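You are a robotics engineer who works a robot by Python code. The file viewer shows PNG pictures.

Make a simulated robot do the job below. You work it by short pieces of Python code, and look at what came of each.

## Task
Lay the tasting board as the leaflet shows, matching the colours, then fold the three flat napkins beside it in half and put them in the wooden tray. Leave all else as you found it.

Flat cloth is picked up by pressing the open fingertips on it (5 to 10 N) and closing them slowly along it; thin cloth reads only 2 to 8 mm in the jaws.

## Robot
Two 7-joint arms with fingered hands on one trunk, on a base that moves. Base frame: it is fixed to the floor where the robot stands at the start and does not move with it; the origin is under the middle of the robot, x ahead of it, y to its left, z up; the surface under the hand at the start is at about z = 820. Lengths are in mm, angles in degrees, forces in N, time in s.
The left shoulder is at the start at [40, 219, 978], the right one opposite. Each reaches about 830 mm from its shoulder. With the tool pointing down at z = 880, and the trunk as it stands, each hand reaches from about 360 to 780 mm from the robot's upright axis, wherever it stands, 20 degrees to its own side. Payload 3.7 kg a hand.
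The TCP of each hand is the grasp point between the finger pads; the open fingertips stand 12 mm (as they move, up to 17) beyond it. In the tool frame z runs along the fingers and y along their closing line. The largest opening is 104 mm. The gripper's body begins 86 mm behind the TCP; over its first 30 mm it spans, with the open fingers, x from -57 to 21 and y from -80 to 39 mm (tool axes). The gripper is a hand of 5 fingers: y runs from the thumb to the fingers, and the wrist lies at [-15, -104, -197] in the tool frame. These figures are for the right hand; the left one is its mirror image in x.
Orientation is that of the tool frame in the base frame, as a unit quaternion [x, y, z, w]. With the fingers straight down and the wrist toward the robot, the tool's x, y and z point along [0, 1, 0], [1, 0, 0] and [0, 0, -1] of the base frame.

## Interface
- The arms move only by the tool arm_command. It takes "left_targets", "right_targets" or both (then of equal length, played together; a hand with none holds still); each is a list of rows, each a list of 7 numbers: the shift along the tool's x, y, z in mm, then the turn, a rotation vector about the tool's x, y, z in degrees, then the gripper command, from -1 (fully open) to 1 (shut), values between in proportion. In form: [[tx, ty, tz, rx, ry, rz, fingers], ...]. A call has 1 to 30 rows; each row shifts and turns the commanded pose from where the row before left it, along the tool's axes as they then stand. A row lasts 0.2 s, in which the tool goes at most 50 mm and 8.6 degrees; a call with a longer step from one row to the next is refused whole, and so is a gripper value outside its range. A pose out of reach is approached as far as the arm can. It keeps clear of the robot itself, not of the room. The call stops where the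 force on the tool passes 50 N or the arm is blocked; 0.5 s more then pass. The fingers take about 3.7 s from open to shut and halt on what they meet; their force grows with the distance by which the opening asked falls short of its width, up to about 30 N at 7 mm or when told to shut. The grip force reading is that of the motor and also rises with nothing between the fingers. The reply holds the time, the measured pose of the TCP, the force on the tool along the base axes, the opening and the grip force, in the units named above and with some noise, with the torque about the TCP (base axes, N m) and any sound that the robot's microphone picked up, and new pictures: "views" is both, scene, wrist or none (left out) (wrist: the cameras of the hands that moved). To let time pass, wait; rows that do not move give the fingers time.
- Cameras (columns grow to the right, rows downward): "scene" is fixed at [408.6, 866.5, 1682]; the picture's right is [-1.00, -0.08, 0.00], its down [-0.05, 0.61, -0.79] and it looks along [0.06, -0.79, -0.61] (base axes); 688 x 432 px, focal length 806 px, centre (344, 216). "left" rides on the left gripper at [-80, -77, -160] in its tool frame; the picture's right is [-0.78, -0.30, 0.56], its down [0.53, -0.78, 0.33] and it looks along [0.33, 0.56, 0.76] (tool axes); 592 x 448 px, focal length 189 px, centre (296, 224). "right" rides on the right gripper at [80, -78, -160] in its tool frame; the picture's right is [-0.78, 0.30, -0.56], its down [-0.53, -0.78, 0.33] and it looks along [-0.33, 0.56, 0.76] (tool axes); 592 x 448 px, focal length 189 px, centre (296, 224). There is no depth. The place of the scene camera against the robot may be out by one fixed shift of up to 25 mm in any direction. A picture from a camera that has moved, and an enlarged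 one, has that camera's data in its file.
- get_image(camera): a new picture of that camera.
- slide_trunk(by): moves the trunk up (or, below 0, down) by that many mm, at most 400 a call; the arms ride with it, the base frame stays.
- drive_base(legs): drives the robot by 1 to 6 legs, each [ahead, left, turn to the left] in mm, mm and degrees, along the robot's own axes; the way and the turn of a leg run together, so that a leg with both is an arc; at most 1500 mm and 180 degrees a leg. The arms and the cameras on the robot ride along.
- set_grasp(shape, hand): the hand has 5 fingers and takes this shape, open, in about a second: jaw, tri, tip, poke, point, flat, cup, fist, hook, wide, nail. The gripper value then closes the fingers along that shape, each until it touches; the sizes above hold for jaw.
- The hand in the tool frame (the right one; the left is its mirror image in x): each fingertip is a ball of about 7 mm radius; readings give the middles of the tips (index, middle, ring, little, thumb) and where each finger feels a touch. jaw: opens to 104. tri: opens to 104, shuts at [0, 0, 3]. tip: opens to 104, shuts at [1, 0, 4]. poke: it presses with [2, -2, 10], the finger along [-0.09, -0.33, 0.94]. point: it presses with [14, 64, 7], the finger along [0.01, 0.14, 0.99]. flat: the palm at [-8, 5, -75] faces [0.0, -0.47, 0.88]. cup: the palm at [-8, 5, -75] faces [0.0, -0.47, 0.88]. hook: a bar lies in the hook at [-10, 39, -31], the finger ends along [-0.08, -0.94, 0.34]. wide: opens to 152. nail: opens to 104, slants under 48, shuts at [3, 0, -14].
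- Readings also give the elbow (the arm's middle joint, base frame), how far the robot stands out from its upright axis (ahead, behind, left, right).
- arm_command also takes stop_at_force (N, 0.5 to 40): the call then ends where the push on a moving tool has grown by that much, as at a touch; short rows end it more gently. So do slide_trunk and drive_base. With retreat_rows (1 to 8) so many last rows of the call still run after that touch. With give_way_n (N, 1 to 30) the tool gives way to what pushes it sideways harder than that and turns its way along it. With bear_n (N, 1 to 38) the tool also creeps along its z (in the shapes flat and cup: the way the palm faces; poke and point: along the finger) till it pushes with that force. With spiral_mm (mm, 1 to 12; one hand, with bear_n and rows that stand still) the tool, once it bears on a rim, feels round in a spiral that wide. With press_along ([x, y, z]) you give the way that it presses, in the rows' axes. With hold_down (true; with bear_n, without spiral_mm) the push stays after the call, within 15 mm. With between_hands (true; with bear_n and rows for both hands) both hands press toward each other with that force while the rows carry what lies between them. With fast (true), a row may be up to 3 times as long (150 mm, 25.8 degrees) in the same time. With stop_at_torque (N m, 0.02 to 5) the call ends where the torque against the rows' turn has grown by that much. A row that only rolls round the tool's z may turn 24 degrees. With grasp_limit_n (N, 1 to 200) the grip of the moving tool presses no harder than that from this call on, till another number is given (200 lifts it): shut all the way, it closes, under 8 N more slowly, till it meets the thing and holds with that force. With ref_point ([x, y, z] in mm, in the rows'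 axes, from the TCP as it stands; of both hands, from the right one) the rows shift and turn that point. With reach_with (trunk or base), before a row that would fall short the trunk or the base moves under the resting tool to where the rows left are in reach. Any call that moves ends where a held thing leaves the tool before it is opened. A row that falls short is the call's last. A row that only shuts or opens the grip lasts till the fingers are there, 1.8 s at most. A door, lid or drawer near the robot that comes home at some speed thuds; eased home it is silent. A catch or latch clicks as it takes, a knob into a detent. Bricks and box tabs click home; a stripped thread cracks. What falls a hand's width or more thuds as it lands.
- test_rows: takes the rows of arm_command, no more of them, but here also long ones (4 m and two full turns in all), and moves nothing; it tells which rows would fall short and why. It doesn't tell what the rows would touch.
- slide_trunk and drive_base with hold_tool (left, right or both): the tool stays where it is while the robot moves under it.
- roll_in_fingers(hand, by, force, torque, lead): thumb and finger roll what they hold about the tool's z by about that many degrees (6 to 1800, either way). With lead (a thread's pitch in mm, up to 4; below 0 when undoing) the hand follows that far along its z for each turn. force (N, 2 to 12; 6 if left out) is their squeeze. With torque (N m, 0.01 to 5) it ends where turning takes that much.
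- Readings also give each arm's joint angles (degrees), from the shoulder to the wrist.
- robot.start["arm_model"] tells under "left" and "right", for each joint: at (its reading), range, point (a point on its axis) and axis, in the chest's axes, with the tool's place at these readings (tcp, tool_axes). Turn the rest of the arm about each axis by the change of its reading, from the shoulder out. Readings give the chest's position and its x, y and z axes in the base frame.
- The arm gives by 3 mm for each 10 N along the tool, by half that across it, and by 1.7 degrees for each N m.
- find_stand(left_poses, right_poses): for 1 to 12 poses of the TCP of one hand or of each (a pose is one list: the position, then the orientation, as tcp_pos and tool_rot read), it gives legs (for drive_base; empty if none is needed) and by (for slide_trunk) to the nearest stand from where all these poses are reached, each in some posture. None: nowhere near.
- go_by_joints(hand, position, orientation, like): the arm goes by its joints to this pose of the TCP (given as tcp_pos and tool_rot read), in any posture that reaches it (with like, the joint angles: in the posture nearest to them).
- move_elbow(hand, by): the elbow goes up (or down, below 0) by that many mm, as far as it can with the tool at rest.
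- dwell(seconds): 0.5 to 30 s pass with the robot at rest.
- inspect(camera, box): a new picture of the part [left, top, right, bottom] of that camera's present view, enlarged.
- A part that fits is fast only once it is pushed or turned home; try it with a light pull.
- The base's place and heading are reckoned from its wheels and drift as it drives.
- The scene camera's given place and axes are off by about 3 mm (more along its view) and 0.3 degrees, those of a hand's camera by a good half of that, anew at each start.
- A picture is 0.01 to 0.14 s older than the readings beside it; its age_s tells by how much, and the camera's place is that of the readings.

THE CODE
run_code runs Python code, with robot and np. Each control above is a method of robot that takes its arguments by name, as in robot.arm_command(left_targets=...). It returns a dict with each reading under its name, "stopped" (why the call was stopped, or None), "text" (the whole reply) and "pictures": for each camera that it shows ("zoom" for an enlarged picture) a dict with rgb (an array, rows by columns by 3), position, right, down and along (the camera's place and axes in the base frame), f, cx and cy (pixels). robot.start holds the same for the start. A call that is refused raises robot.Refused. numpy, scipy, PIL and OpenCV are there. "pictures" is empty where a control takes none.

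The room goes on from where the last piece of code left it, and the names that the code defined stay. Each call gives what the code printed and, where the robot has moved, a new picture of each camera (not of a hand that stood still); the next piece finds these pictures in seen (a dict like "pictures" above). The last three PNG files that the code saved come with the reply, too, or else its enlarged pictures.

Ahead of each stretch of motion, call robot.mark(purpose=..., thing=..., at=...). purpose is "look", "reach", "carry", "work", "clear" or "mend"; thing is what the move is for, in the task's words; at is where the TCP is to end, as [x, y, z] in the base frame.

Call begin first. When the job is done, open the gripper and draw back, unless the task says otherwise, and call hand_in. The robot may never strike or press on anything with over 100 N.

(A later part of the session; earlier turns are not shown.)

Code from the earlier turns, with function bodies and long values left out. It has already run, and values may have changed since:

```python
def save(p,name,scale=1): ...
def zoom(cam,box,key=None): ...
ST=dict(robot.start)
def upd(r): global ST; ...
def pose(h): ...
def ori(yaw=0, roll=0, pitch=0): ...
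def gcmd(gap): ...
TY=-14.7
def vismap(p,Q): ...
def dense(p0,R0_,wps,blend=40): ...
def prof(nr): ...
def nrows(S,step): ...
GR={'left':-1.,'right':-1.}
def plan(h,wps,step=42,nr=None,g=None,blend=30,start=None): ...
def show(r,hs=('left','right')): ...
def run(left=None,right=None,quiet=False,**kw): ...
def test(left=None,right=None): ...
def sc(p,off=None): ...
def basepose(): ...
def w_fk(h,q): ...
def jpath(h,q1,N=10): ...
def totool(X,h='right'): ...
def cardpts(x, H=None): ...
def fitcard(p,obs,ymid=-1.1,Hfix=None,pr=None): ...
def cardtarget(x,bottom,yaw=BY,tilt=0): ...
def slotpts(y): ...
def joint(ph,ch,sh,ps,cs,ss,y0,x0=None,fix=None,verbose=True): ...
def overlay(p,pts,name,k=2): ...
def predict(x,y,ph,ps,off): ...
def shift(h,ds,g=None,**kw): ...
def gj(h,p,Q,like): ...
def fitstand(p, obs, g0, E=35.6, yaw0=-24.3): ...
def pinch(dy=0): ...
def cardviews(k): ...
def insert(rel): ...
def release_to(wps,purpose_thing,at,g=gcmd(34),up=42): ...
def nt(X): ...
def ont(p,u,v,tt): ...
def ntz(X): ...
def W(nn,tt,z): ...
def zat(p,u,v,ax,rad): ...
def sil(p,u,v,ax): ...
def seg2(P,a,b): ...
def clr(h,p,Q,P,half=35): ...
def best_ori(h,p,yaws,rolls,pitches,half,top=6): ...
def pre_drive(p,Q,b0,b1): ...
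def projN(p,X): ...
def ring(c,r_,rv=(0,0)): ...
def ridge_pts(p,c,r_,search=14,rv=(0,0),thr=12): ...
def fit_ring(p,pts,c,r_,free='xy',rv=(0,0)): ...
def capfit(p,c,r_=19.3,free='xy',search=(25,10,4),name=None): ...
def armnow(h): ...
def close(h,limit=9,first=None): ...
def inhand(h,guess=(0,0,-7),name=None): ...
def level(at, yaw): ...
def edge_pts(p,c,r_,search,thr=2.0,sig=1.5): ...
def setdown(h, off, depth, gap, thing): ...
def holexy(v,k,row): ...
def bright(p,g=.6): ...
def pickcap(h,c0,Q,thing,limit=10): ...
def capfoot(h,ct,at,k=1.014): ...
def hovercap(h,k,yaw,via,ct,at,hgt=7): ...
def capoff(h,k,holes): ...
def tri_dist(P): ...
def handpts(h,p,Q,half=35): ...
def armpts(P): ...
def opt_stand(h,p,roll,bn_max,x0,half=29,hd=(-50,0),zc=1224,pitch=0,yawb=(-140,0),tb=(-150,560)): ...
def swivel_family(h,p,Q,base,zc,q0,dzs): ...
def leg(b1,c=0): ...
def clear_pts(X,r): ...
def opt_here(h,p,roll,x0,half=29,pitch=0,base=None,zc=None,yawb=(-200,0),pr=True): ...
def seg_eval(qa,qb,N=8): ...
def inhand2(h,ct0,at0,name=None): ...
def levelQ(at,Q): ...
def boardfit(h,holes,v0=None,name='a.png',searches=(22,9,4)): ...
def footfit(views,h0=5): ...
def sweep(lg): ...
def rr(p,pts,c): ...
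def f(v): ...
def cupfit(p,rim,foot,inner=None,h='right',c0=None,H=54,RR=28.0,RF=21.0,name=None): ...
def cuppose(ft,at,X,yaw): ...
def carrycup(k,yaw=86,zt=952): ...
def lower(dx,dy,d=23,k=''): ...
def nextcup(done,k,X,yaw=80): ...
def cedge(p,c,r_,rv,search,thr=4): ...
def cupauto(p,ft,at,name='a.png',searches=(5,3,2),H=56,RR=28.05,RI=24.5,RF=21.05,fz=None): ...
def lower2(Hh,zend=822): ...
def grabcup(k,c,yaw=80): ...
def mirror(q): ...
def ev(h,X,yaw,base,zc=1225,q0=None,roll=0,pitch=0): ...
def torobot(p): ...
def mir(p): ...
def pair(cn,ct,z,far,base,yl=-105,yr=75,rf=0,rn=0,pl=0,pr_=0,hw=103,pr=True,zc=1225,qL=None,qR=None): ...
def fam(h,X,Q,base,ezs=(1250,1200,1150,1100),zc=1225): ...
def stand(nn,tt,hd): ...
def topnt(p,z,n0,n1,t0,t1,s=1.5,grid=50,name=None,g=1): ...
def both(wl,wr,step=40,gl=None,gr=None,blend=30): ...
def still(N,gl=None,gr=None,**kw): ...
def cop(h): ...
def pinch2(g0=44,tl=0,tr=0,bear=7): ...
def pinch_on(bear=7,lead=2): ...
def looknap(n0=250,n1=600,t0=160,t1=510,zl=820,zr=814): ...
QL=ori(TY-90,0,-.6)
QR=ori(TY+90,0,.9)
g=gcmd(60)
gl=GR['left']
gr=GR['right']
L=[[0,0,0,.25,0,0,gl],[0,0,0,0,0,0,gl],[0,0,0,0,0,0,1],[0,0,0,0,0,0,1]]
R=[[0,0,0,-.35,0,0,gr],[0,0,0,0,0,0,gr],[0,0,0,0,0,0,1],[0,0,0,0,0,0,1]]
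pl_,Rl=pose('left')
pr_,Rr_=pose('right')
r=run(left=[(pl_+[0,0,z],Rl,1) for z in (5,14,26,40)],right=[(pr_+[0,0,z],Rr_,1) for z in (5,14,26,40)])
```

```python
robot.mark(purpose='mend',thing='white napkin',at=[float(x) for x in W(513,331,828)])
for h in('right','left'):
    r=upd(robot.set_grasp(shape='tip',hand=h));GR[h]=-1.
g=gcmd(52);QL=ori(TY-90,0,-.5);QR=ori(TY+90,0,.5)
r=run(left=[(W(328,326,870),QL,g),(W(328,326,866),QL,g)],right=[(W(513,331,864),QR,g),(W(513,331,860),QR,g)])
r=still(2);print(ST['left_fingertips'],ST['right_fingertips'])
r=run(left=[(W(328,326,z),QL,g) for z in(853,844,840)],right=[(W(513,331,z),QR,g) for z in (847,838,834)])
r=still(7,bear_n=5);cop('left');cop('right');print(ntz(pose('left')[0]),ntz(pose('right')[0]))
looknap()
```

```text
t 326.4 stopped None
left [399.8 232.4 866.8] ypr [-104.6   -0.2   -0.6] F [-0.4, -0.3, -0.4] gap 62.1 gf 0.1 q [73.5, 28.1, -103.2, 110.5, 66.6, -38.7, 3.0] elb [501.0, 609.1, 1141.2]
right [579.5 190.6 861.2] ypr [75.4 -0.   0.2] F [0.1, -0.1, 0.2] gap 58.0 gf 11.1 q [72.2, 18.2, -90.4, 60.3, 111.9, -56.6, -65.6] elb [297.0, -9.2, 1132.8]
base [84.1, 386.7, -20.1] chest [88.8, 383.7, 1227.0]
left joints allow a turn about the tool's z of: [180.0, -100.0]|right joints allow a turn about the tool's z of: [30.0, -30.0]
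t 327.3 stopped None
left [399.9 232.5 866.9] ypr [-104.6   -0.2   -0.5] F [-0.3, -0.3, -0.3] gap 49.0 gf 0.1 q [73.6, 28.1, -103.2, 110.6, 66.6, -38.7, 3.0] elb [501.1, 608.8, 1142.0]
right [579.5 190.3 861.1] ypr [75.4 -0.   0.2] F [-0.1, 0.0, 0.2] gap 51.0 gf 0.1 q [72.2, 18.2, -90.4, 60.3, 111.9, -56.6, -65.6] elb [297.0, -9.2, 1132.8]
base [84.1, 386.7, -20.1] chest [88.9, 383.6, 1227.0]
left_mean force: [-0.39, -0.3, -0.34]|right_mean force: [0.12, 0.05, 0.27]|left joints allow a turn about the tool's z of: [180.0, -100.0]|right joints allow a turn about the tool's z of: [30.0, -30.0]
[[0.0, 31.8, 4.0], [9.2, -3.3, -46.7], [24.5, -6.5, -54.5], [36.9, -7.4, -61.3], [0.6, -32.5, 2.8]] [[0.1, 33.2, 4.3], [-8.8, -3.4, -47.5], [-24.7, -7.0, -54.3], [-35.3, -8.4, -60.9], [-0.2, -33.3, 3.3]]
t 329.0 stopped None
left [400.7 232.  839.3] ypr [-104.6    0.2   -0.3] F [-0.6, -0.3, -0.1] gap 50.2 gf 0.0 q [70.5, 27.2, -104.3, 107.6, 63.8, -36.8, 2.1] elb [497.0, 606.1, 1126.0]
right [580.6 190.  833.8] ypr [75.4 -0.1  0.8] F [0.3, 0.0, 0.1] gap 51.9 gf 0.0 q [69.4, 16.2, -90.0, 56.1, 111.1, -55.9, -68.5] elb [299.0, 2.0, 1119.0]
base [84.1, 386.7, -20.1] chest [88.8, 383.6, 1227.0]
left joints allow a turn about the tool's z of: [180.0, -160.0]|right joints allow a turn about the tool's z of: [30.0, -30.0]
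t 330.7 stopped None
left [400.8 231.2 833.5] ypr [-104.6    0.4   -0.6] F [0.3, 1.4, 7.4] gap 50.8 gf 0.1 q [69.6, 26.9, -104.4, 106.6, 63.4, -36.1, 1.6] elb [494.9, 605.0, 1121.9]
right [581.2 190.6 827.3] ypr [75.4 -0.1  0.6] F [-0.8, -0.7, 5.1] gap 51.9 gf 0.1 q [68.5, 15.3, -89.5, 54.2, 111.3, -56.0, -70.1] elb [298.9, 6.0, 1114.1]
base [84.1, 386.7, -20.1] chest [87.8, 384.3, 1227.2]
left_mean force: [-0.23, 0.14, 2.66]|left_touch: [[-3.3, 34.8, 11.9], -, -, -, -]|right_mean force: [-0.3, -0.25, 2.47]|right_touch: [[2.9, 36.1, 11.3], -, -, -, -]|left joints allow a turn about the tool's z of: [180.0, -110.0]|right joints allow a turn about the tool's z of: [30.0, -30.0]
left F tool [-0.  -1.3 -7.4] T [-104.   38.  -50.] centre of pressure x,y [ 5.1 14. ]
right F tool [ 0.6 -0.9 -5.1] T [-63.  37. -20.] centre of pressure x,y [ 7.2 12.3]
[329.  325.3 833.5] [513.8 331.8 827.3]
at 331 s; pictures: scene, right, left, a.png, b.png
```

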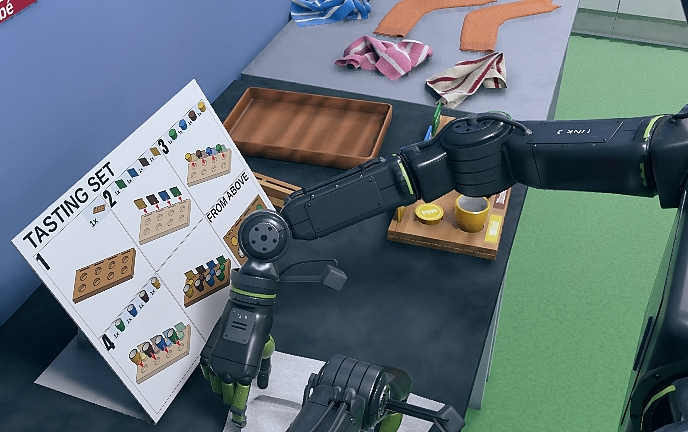

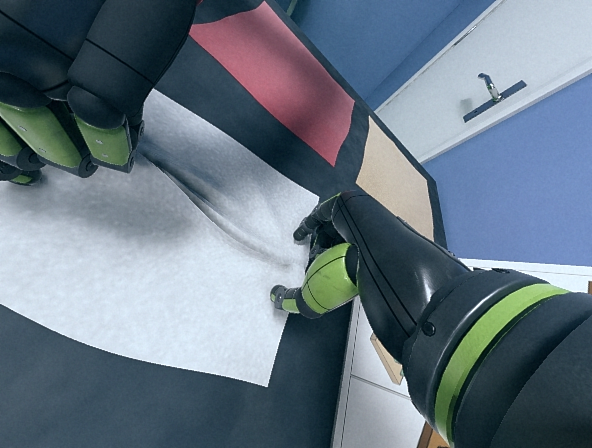

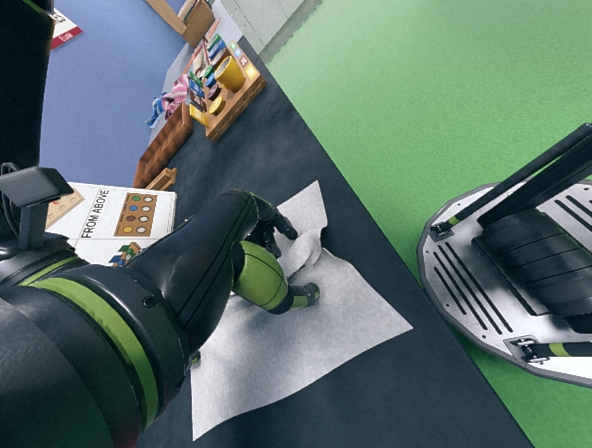

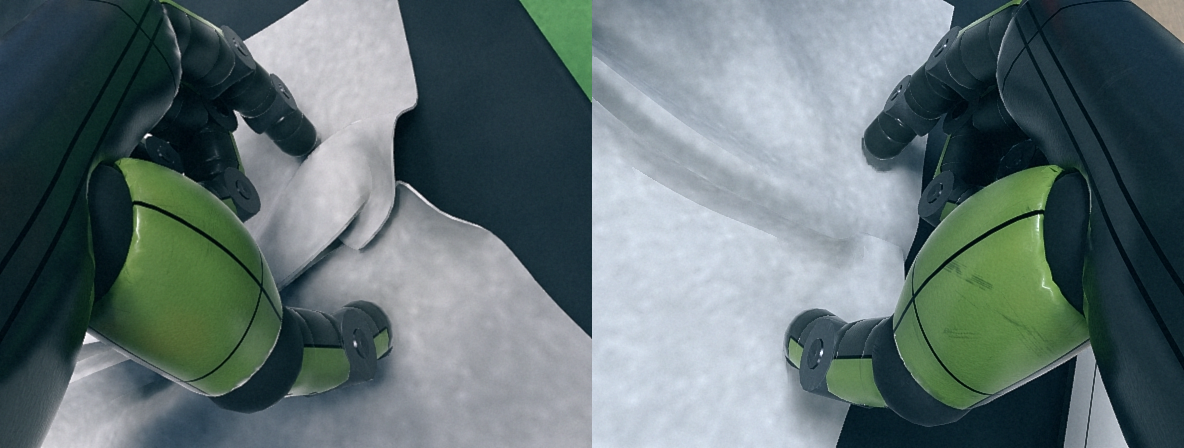

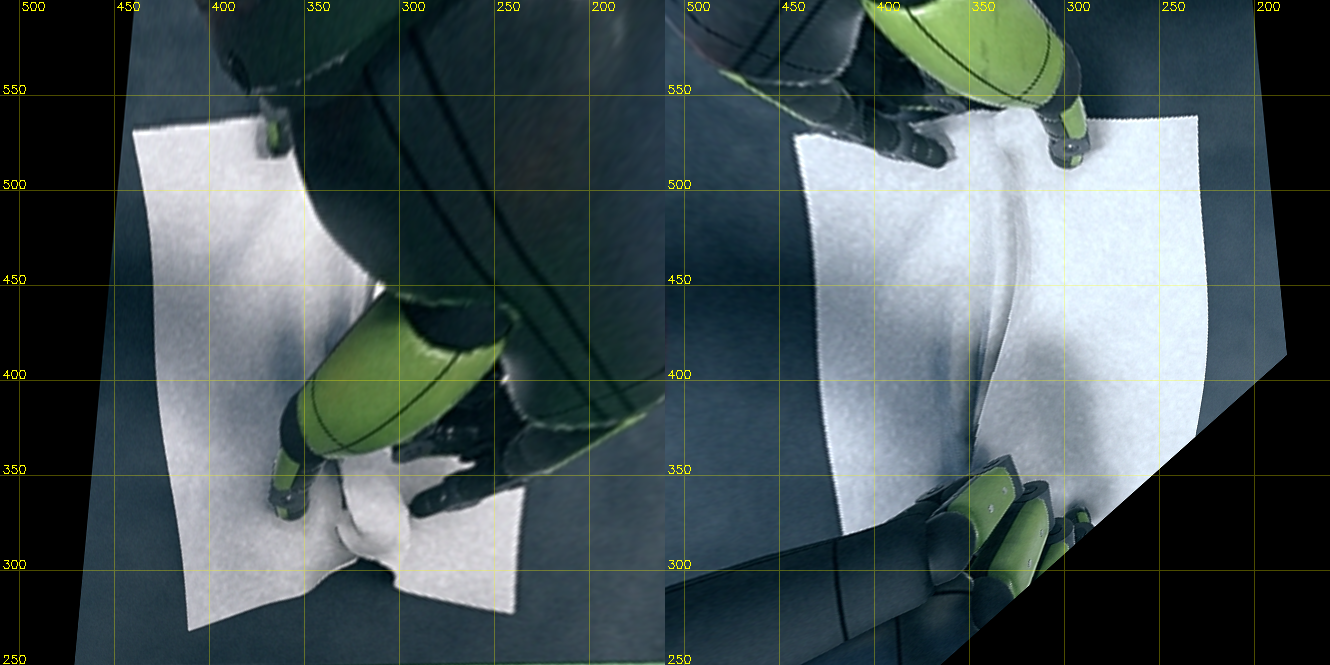

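```python
robot.mark(purpose='mend',thing='white napkin',at=[float(x) for x in pose('left')[0]])
gl=GR['left']
r=upd(robot.arm_command(left_targets=[[0,0,-1.2,-.3,0,0,gl],[0,0,0,0,0,0,gl],[0,0,0,0,0,0,gl]],grasp_limit_n=4));show(r,['left']);cop('left')
r=upd(robot.arm_command(left_targets=[[0,0,0,0,0,0,1]]*3,bear_n=2.5,grasp_limit_n=4));GR['left']=1.;show(r,['left']);cop('left');print(ST['left_fingertips'])
p=zoom('left',[255,205,345,305],'n3');save(bright(p,1),'a.png',2)
```

```text
t 331.8 stopped None
left [400.3 231.4 834. ] ypr [-104.6    0.4   -0.5] F [-0.9, -0.1, 5.3] gap 55.4 gf 3.6 q [69.6, 27.0, -104.3, 106.7, 63.3, -36.2, 1.7] elb [494.9, 605.0, 1121.9]
base [84.1, 386.7, -20.1] chest [87.3, 383.9, 1227.2]
left_mean force: [-0.45, 0.3, 4.55]|left_touch: [-, -, -, -, [-4.0, -38.3, 12.3]]|right_mean force: [-0.82, -0.72, 6.24]|right_touch: [[3.5, 36.2, 11.9], -, -, -, -]|left joints allow a turn about the tool's z of: [180.0, -110.0]
left F tool [-0.8  0.4 -5.3] T [241.  51. -48.] centre of pressure x,y [  9.7 -45.4]
t 332.9 stopped None
left [400.3 232.6 833.4] ypr [-104.6    0.3   -0.7] F [0.1, 1.3, 2.6] gap 36.0 gf 4.1 q [69.5, 27.2, -104.4, 106.9, 63.2, -36.1, 1.7] elb [495.0, 606.0, 1121.0]
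base [84.1, 386.7, -20.1] chest [87.8, 384.1, 1227.1]
left_mean force: [-0.38, 0.73, 2.22]|left_touch: [-, -, -, -, [-4.8, -27.2, 11.9]]|right_mean force: [-1.48, -1.17, 5.73]|right_touch: [[3.0, 36.1, 11.6], -, -, -, -]|left joints allow a turn about the tool's z of: [180.0, -110.0]
left F tool [-0.2 -1.3 -2.6] T [ 93.  80. -39.] centre of pressure x,y [ 30.4 -35.6]
[[-1.5, 23.3, 3.6], [9.2, -2.7, -55.8], [24.3, -6.7, -62.2], [36.2, -7.3, -67.8], [0.2, -24.3, 2.5]]
at 333 s; pictures: scene, left, a.png
```

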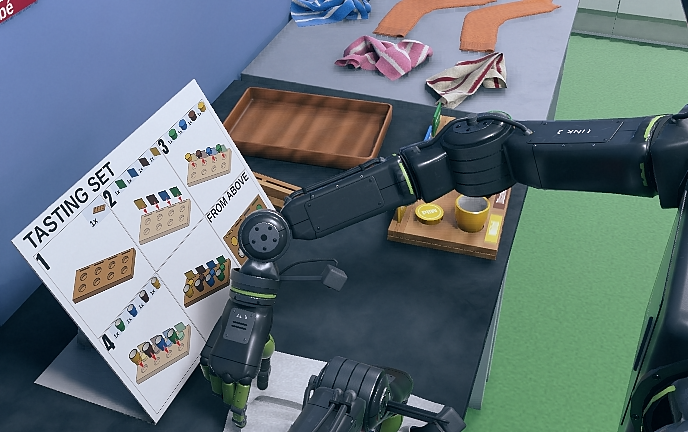

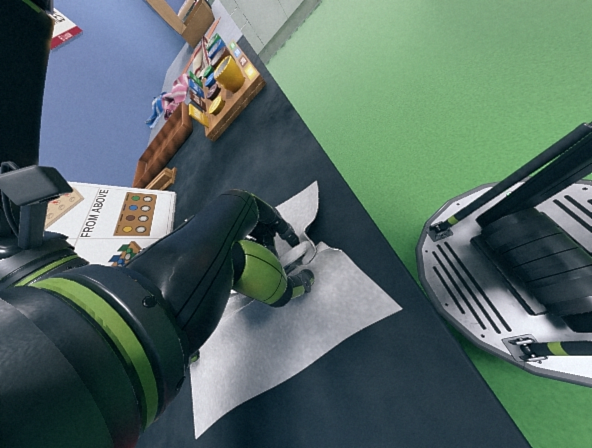

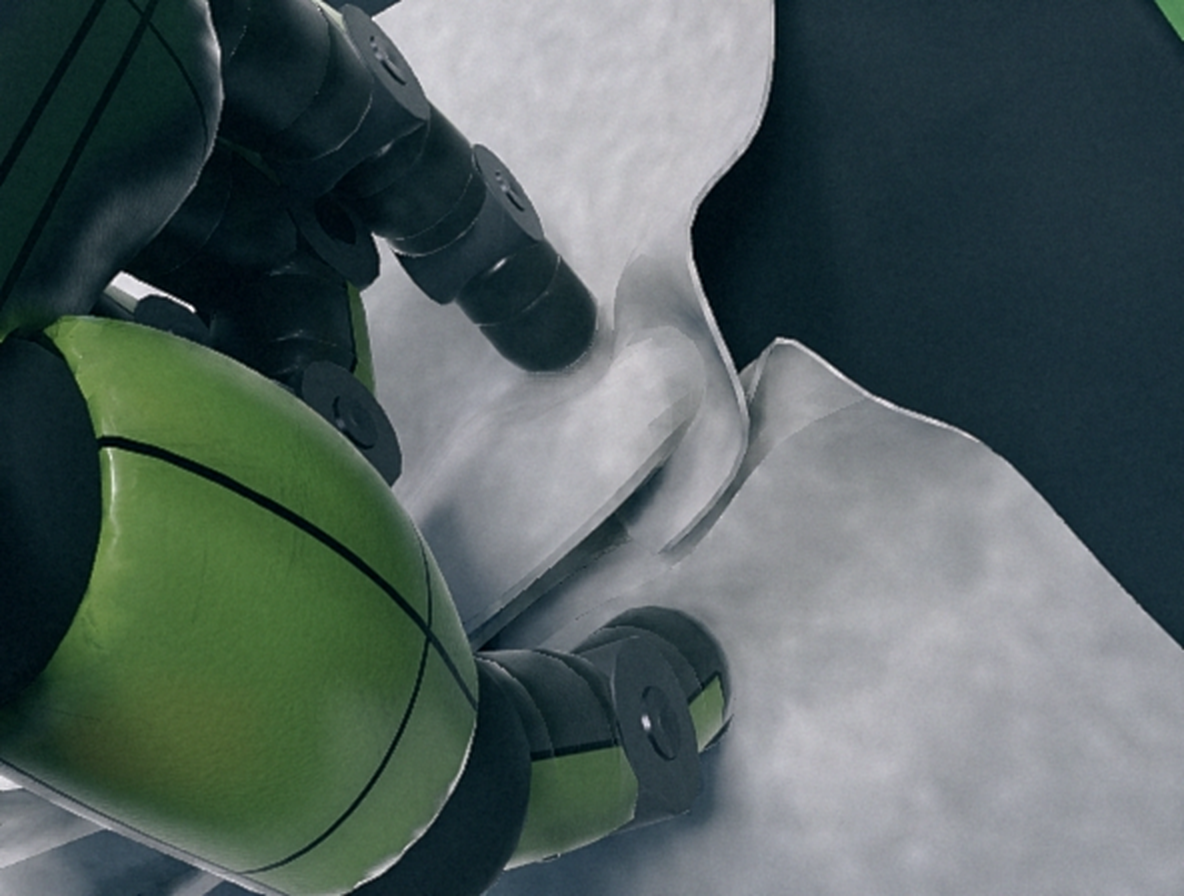

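```python
r=upd(robot.arm_command(left_targets=[[0,0,0,.3,0,0,1]]+[[0,0,0,0,0,0,1]]*4,bear_n=2.5,grasp_limit_n=8));GR['left']=1.;show(r,['left']);cop('left');print(ST['left_fingertips'])
p=zoom('left',[255,205,345,305],'n3');save(bright(p,1),'a.png',2)
```

```text
t 335.0 stopped None
left [399.7 230.9 832. ] ypr [-104.6    0.1   -0.7] F [-0.2, -1.6, 3.3] gap 16.8 gf 8.5 q [69.4, 26.9, -104.4, 106.4, 63.5, -35.9, 1.3] elb [495.0, 604.9, 1120.0]
base [84.1, 386.7, -20.1] chest [88.0, 383.9, 1227.1]
left_mean force: [-0.32, -1.29, 2.58]|left_touch: [[-4.3, 11.1, 10.6], -, -, -, -]|right_mean force: [-0.59, -0.31, 5.97]|left joints allow a turn about the tool's z of: [180.0, -110.0]
left F tool [ 0.2  1.6 -3.3] T [-80.  11. -20.] centre of pressure x,y [ 3.3 24.4]
[[-1.6, 10.7, 2.0], [8.7, -1.9, -59.0], [24.5, -3.9, -64.8], [37.2, -5.0, -71.0], [0.1, -6.7, 1.2]]
at 335 s; pictures: scene, right, left, a.png
```

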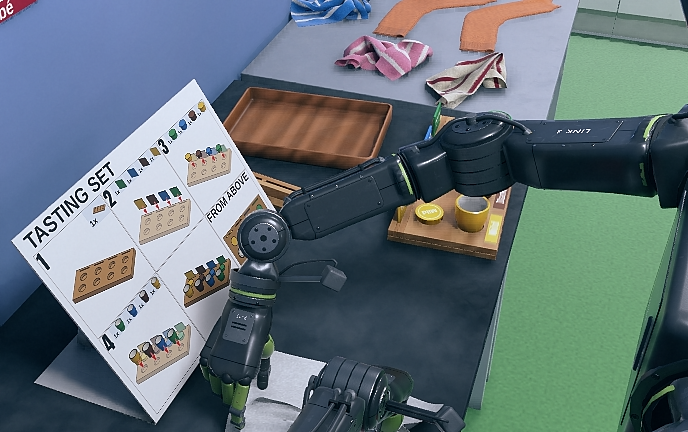

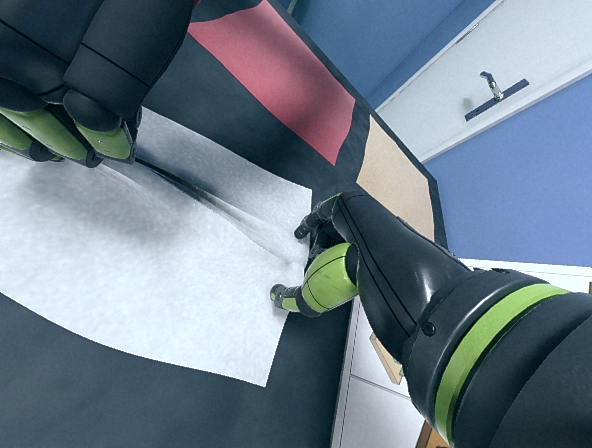

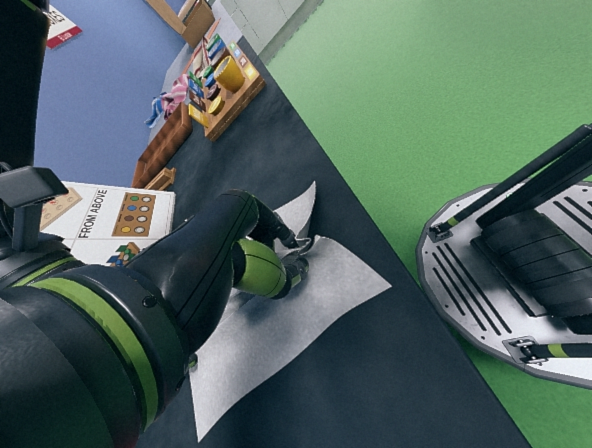

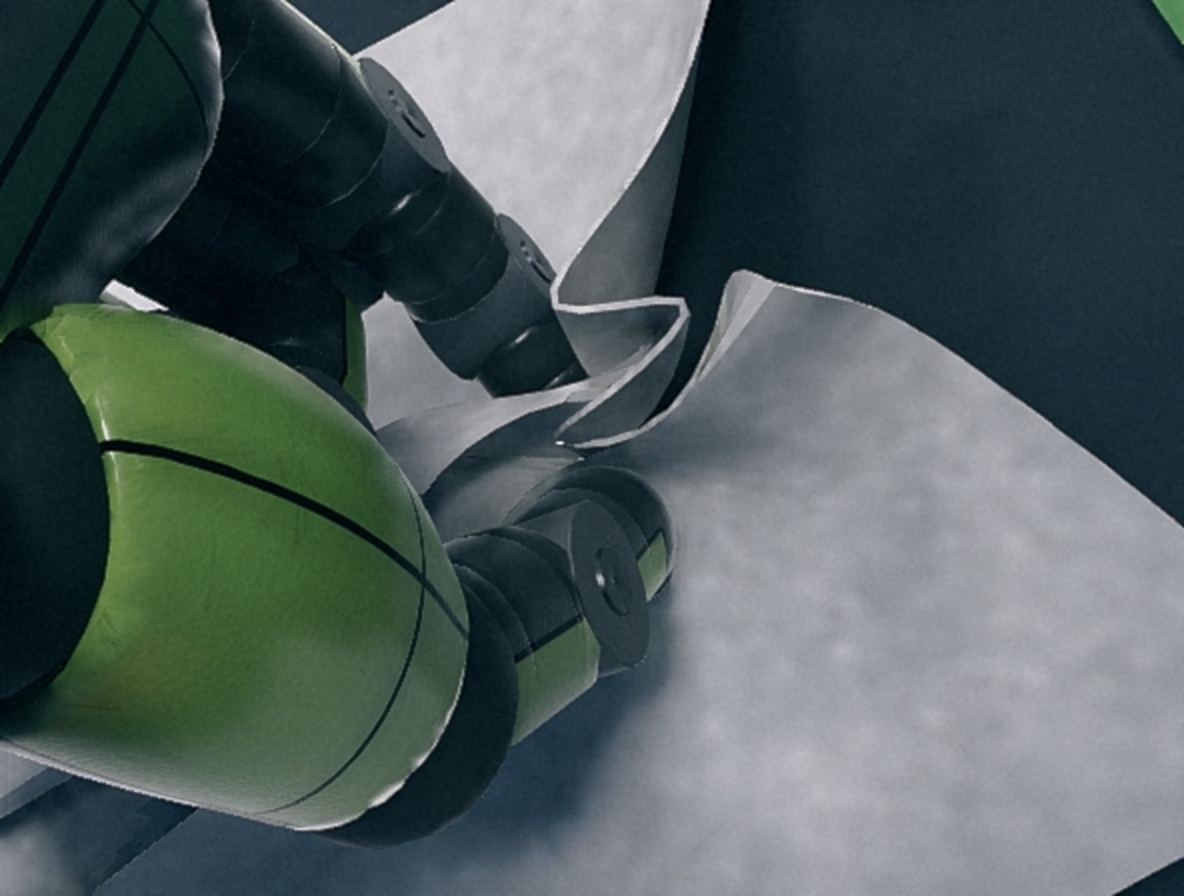

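```python
gr=GR['right']
r=upd(robot.arm_command(right_targets=[[0,0,-.9,-.15,0,0,gr],[0,0,0,0,0,0,gr]]+[[0,0,0,0,0,0,1]]*5,bear_n=3,grasp_limit_n=8));GR['right']=1.;show(r);cop('right');print(ST['right_fingertips'],ST['left_fingertips'])
p=zoom('right',[247,205,337,305],'n3');save(bright(p,1),'a.png',2)
```

```text
t 336.4 stopped stopped in row 2 (right hand): the held thing left the tool; the commanded pose is now the measured one
left [400.  230.7 832. ] ypr [-104.6   -0.    -0.7] F [-0.1, 0.0, 0.2] gap 16.5 gf 8.1 q [69.4, 26.9, -104.4, 106.5, 63.5, -36.0, 1.5] elb [495.0, 604.9, 1120.0]
right [581.9 191.8 827.6] ypr [75.4 -0.1  0.5] F [0.5, 0.2, 0.9] gap 54.2 gf 0.1 q [68.4, 15.4, -89.4, 54.4, 111.2, -56.0, -70.0] elb [299.0, 6.1, 1113.9]
base [84.1, 386.7, -20.1] chest [89.0, 383.8, 1227.0]
right joints allow a turn about the tool's z of: [30.0, -30.0]
right F tool [-0.4  0.3 -0.9] T [  8.  29. -10.] centre of pressure x,y [32.1 -8.4]
[[0.1, 35.7, 4.3], [-9.4, -3.8, -46.6], [-24.7, -6.2, -57.7], [-36.3, -7.1, -62.8], [0.3, -35.6, 2.8]] [[-1.6, 10.7, 2.0], [8.7, -1.9, -59.0], [24.5, -3.9, -64.8], [37.2, -5.0, -71.0], [-1.8, -7.4, 0.7]]
at 336 s; pictures: scene, a.png
```

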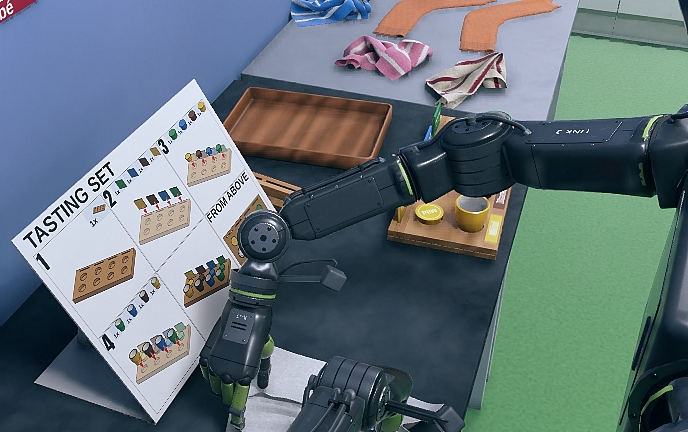

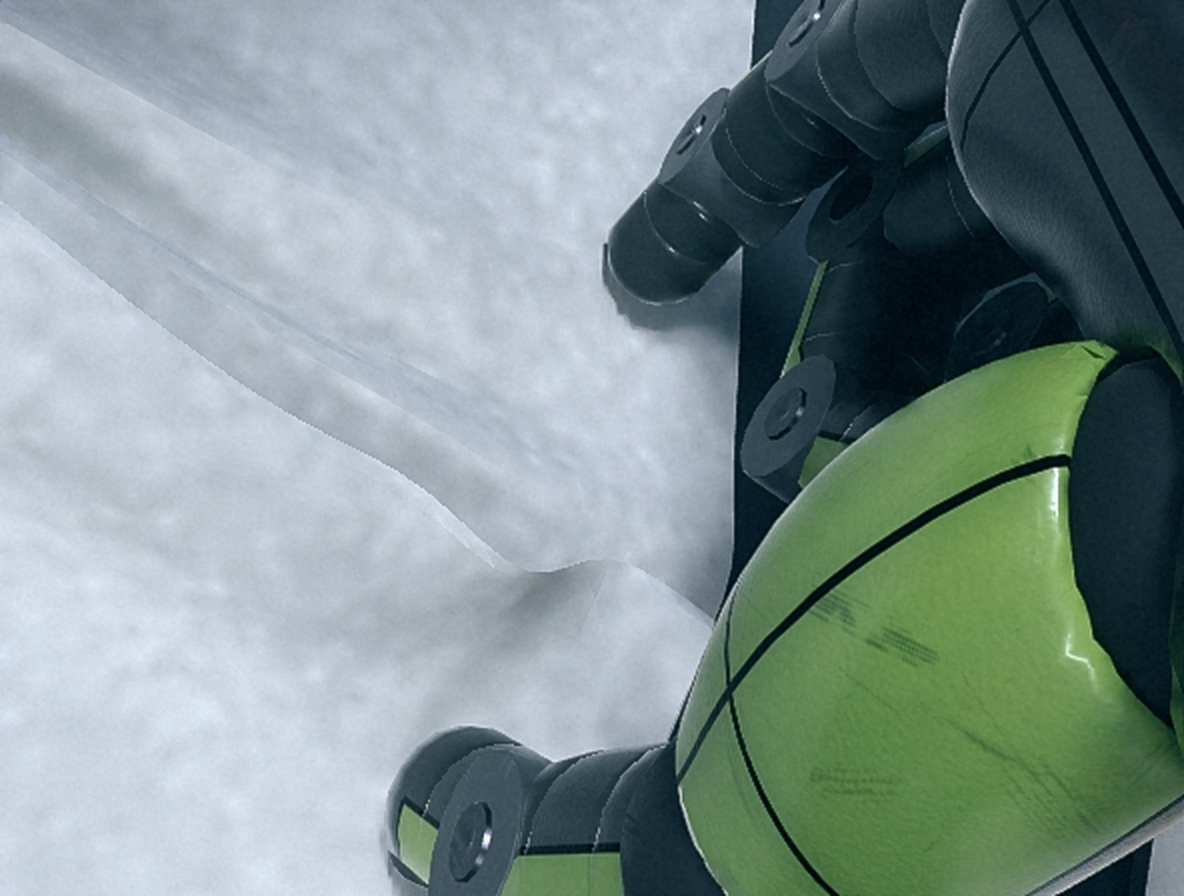

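```python
r=upd(robot.arm_command(right_targets=[[0,0,.5,0,0,0,1]]+[[0,0,0,0,0,0,1]]*5,bear_n=3,grasp_limit_n=8));GR['right']=1.;show(r);cop('right');print(ST['right_fingertips'],ST['left_fingertips'])
p=zoom('right',[247,205,337,305],'n3');save(bright(p,1),'a.png',2)
```

```text
t 342.8 stopped None
left [399.7 230.6 832.1] ypr [-104.6    0.1   -0.6] F [-0.1, 0.1, -0.2] gap 16.5 gf 8.0 q [69.4, 26.8, -104.4, 106.4, 63.5, -36.0, 1.4] elb [495.1, 604.1, 1120.0]
right [581.8 191.5 827.7] ypr [75.4  0.   0.6] F [-0.4, 0.5, 1.9] gap 51.9 gf 0.0 q [68.4, 15.3, -89.3, 54.2, 111.0, -56.1, -69.8] elb [299.9, 7.1, 1114.3]
base [84.1, 386.7, -20.1] chest [88.4, 383.8, 1227.0]
left_mean force: [-0.11, 0.05, -0.09]|right_mean force: [-0.48, 0.23, 3.16]|right joints allow a turn about the tool's z of: [30.0, -30.0]
right F tool [ 0.5  0.4 -1.9] T [75. 12. 20.] centre of pressure x,y [  6.1 -39.6]
[[0.3, 32.9, 4.0], [-9.4, -3.8, -46.6], [-25.5, -6.8, -54.8], [-35.8, -8.4, -62.3], [0.2, -34.0, 3.1]] [[-1.6, 10.7, 2.0], [8.7, -1.9, -59.0], [24.5, -3.9, -64.8], [37.2, -5.0, -71.0], [-1.8, -7.4, 0.7]]
at 343 s; pictures: scene, right, a.png
```

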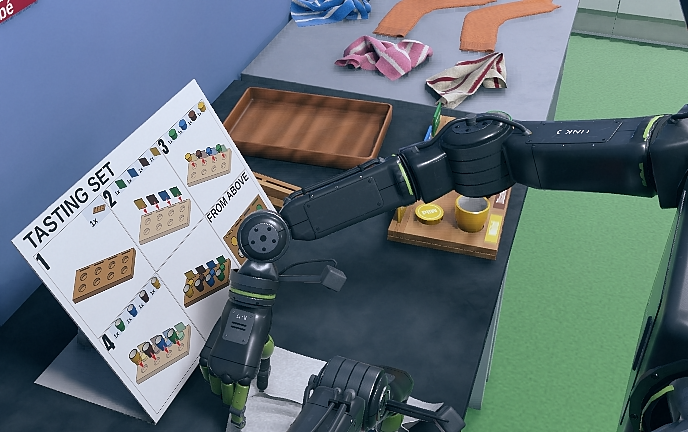

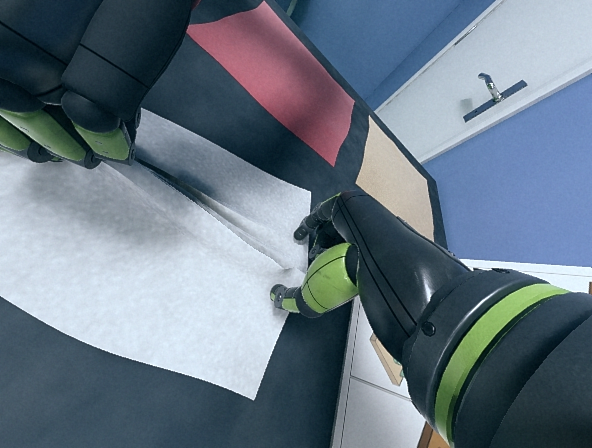

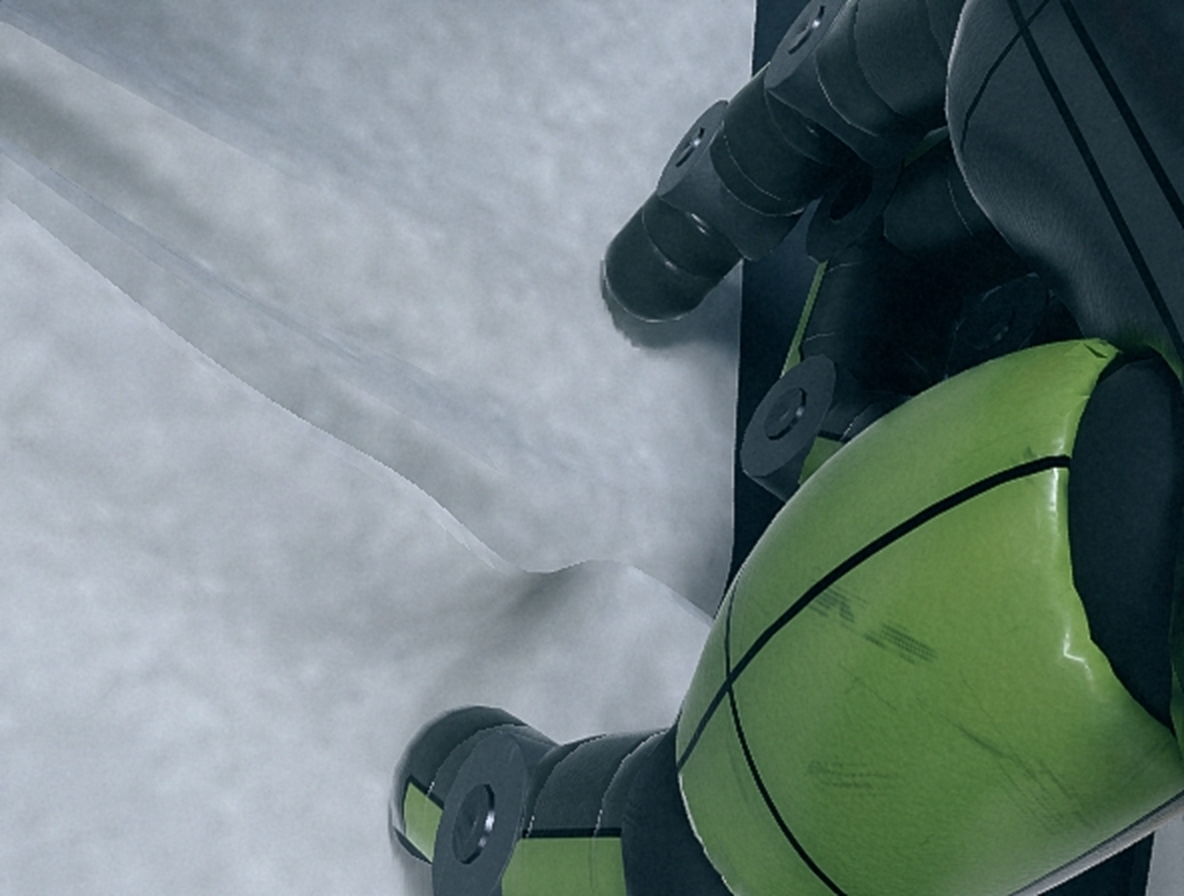

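```python
r=upd(robot.arm_command(right_targets=[[0,0,.3,.15,0,0,1]]+[[0,0,0,0,0,0,1]]*2,grasp_limit_n=8));GR['right']=1.;show(r);cop('right');print(ST['right_fingertips'],ST['left_fingertips']);print(r['text'][-700:])
p=zoom('right',[247,205,337,305],'n3');save(bright(p,1),'a.png',2)
```

```text
t 343.7 stopped None
left [399.8 230.6 832.2] ypr [-104.6    0.1   -0.6] F [-0.2, 0.1, -0.1] gap 16.5 gf 7.9 q [69.4, 26.9, -104.4, 106.5, 63.5, -36.0, 1.5] elb [495.1, 604.1, 1120.0]
right [581.9 191.4 827.8] ypr [75.4  0.1  0.5] F [-1.1, 0.1, 1.7] gap 51.9 gf 0.2 q [68.4, 15.3, -89.2, 54.3, 111.0, -56.1, -69.9] elb [298.9, 7.0, 1113.0]
base [84.1, 386.7, -20.1] chest [88.5, 383.8, 1227.0]
left_mean force: [-0.18, 0.09, -0.06]|right_mean force: [-0.62, 0.41, 1.68]|right joints allow a turn about the tool's z of: [30.0, -30.0]
right F tool [ 1.1 -0.2 -1.7] T [ 46. -22.  60.] centre of pressure x,y [-12.8 -27. ]
[[0.3, 32.9, 4.0], [-9.4, -3.8, -46.6], [-25.5, -6.8, -54.8], [-35.8, -8.4, -62.3], [0.2, -34.0, 3.1]] [[-1.6, 10.7, 2.0], [8.7, -1.9, -59.0], [24.5, -3.9, -64.8], [37.2, -5.0, -71.0], [-1.8, -7.4, 0.7]]
: [-1.1, 0.1, 1.7]
right_mean force: [-0.62, 0.41, 1.68]
right_ft_torque: [-0.05, -0.01, -0.06]
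right_finger_gap: 51.9
right_gripper_force: 0.2
right_shape: tip
right_fingertips: [[0.3, 32.9, 4.0], [-9.4, -3.8, -46.6], [-25.5, -6.8, -54.8], [-35.8, -8.4, -62.3], [0.2, -34.0, 3.1]]
right_joint angles: [68.4, 15.3, -89.2, 54.3, 111.0, -56.1, -69.9]
right_elbow: [298.9, 7.0, 1113.0]
right joints allow a turn about the tool's z of: [30.0, -30.0]
trunk travel left (down, up): [-465.0, 7.0]
robot x, y, heading: [84.1, 386.7, -20.1]
stands out: [610.0, 290.0, 410.0, 350.0]
chest position: [88.5, 383.8, 1227.0]
chest axes: [[0.941, -0.3383, -0.0029], [0.3383, 0.941, -0.0001], [0.0027, -0.0009, 1.0]]
at 344 s; pictures: scene, a.png
```

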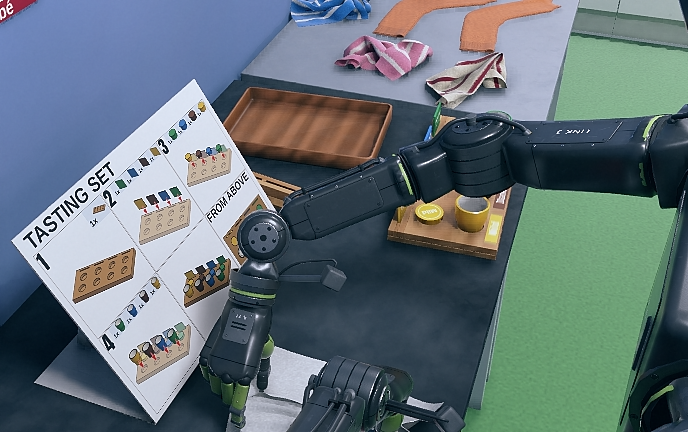

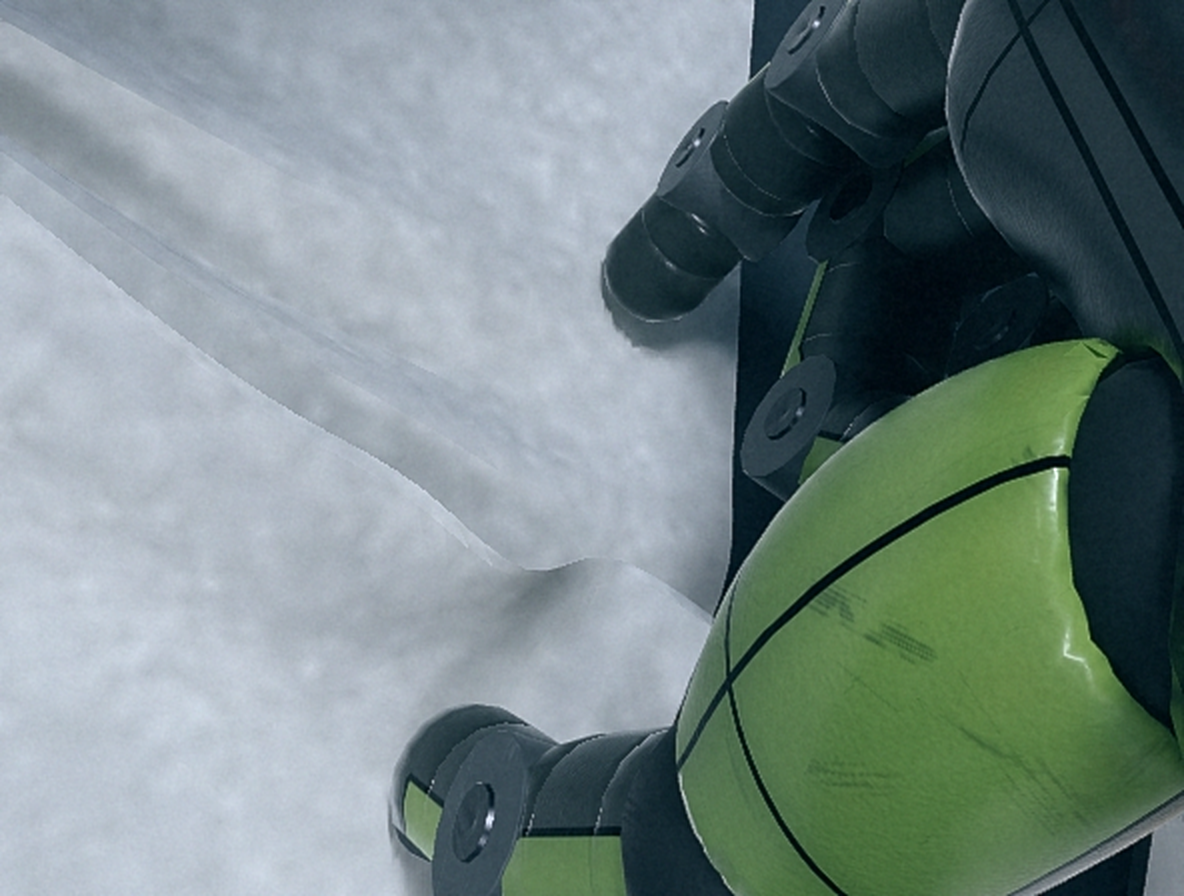

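```python
g=gcmd(14)
r=upd(robot.arm_command(right_targets=[[0,0,.4,.15,0,0,g]]+[[0,0,0,0,0,0,g]]*7,grasp_limit_n=200));GR['right']=g;show(r);cop('right');print(ST['right_fingertips'],ST['left_fingertips'])
p=zoom('right',[247,205,337,305],'n3');save(bright(p,1),'a.png',2)
```

```text
t 345.5 stopped None
left [399.7 230.6 832.2] ypr [-104.6    0.1   -0.6] F [-0.2, 0.1, -0.1] gap 16.5 gf 8.5 q [69.4, 26.8, -104.4, 106.4, 63.5, -36.0, 1.4] elb [495.1, 604.1, 1120.0]
right [582.  192.  827.8] ypr [75.3 -0.1  0.6] F [-0.9, 0.7, 4.1] gap 52.5 gf 0.2 q [68.4, 15.2, -89.3, 54.2, 110.9, -56.0, -69.8] elb [300.1, 7.1, 1113.0]
base [84.1, 386.7, -20.1] chest [88.3, 383.9, 1227.0]
left_mean force: [-0.16, 0.12, -0.06]|right_mean force: [-1.03, 0.21, 3.11]|right joints allow a turn about the tool's z of: [30.0, -30.0]
right F tool [ 1.   0.4 -4.1] T [191. -19.  60.] centre of pressure x,y [ -4.5 -46.6]
[[0.3, 32.9, 4.0], [-9.4, -3.8, -46.6], [-25.5, -6.8, -54.8], [-35.8, -8.4, -62.3], [0.2, -34.0, 3.1]] [[-1.6, 10.7, 2.0], [8.7, -1.9, -59.0], [24.5, -3.9, -64.8], [37.2, -5.0, -71.0], [-1.8, -7.4, 0.7]]
at 346 s; pictures: scene, a.png
```

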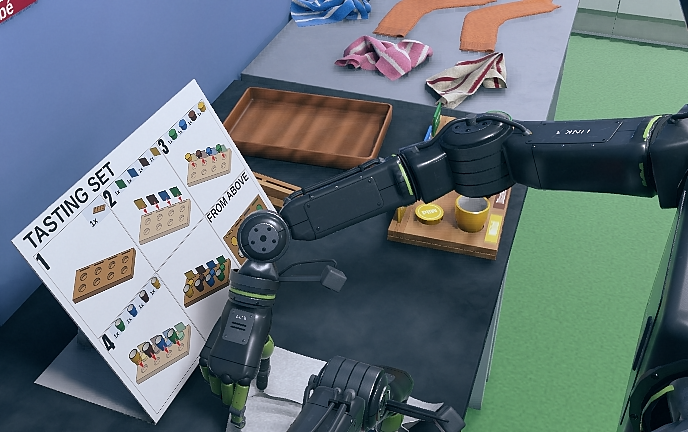

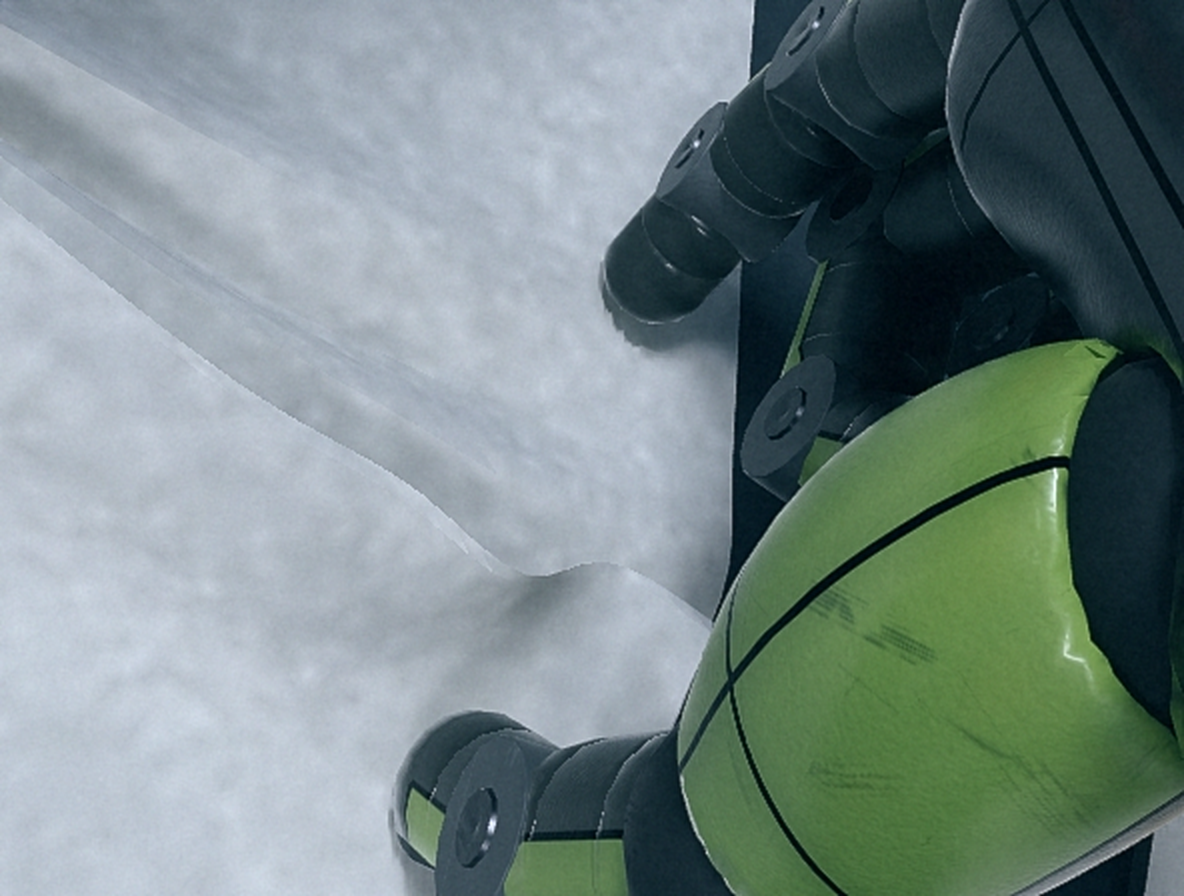

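```python
g=gcmd(14)
r=upd(robot.arm_command(right_targets=[[0,0,0,.25,0,0,gcmd(60)]]+[[0,0,0,0,0,0,gcmd(60)]],grasp_limit_n=200));show(r,['right']);cop('right')
r=upd(robot.arm_command(right_targets=[[0,0,0,0,0,0,g]]*3,grasp_limit_n=200));GR['right']=g;show(r,['right']);cop('right');print(ST['right_fingertips'])
p=zoom('right',[247,205,337,305],'n3');save(bright(p,1),'a.png',2)
```

```text
t 347.2 stopped None
right [581.7 190.4 827.7] ypr [75.3 -0.2  0.8] F [-0.2, -2.0, 3.1] gap 58.6 gf 0.0 q [68.5, 15.4, -89.4, 54.7, 110.6, -55.9, -69.5] elb [299.0, 6.1, 1113.8]
base [84.1, 386.7, -20.1] chest [88.3, 383.4, 1227.0]
right_touch: [[3.2, 39.5, 12.0], -, -, -, -]|right joints allow a turn about the tool's z of: [30.0, -30.0]
right F tool [-0.3 -2.  -3.1] T [-70.  49. -10.] centre of pressure x,y [16.  22.7]
t 349.3 stopped None
right [582.1 191.5 827.5] ypr [75.4 -0.2  0.9] F [0.5, 0.1, 2.4] gap 8.1 gf 2.3 q [68.6, 15.2, -89.5, 54.5, 110.5, -56.0, -69.4] elb [299.8, 7.0, 1114.1]
base [84.1, 386.7, -20.1] chest [88.5, 383.8, 1227.0]
left_mean force: [-0.22, 0.17, 0.0]|right_mean force: [0.3, 0.36, 3.55]|right joints allow a turn about the tool's z of: [30.0, -30.0]
right F tool [-0.5  0.2 -2.4] T [ 5. 61. -1.] centre of pressure x,y [25.2 -2.3]
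[[1.3, 6.0, 2.0], [-8.7, -3.2, -56.9], [-24.7, -7.1, -63.2], [-36.0, -7.5, -68.3], [1.7, -11.6, 1.5]]
at 349 s; pictures: scene, right, a.png
```

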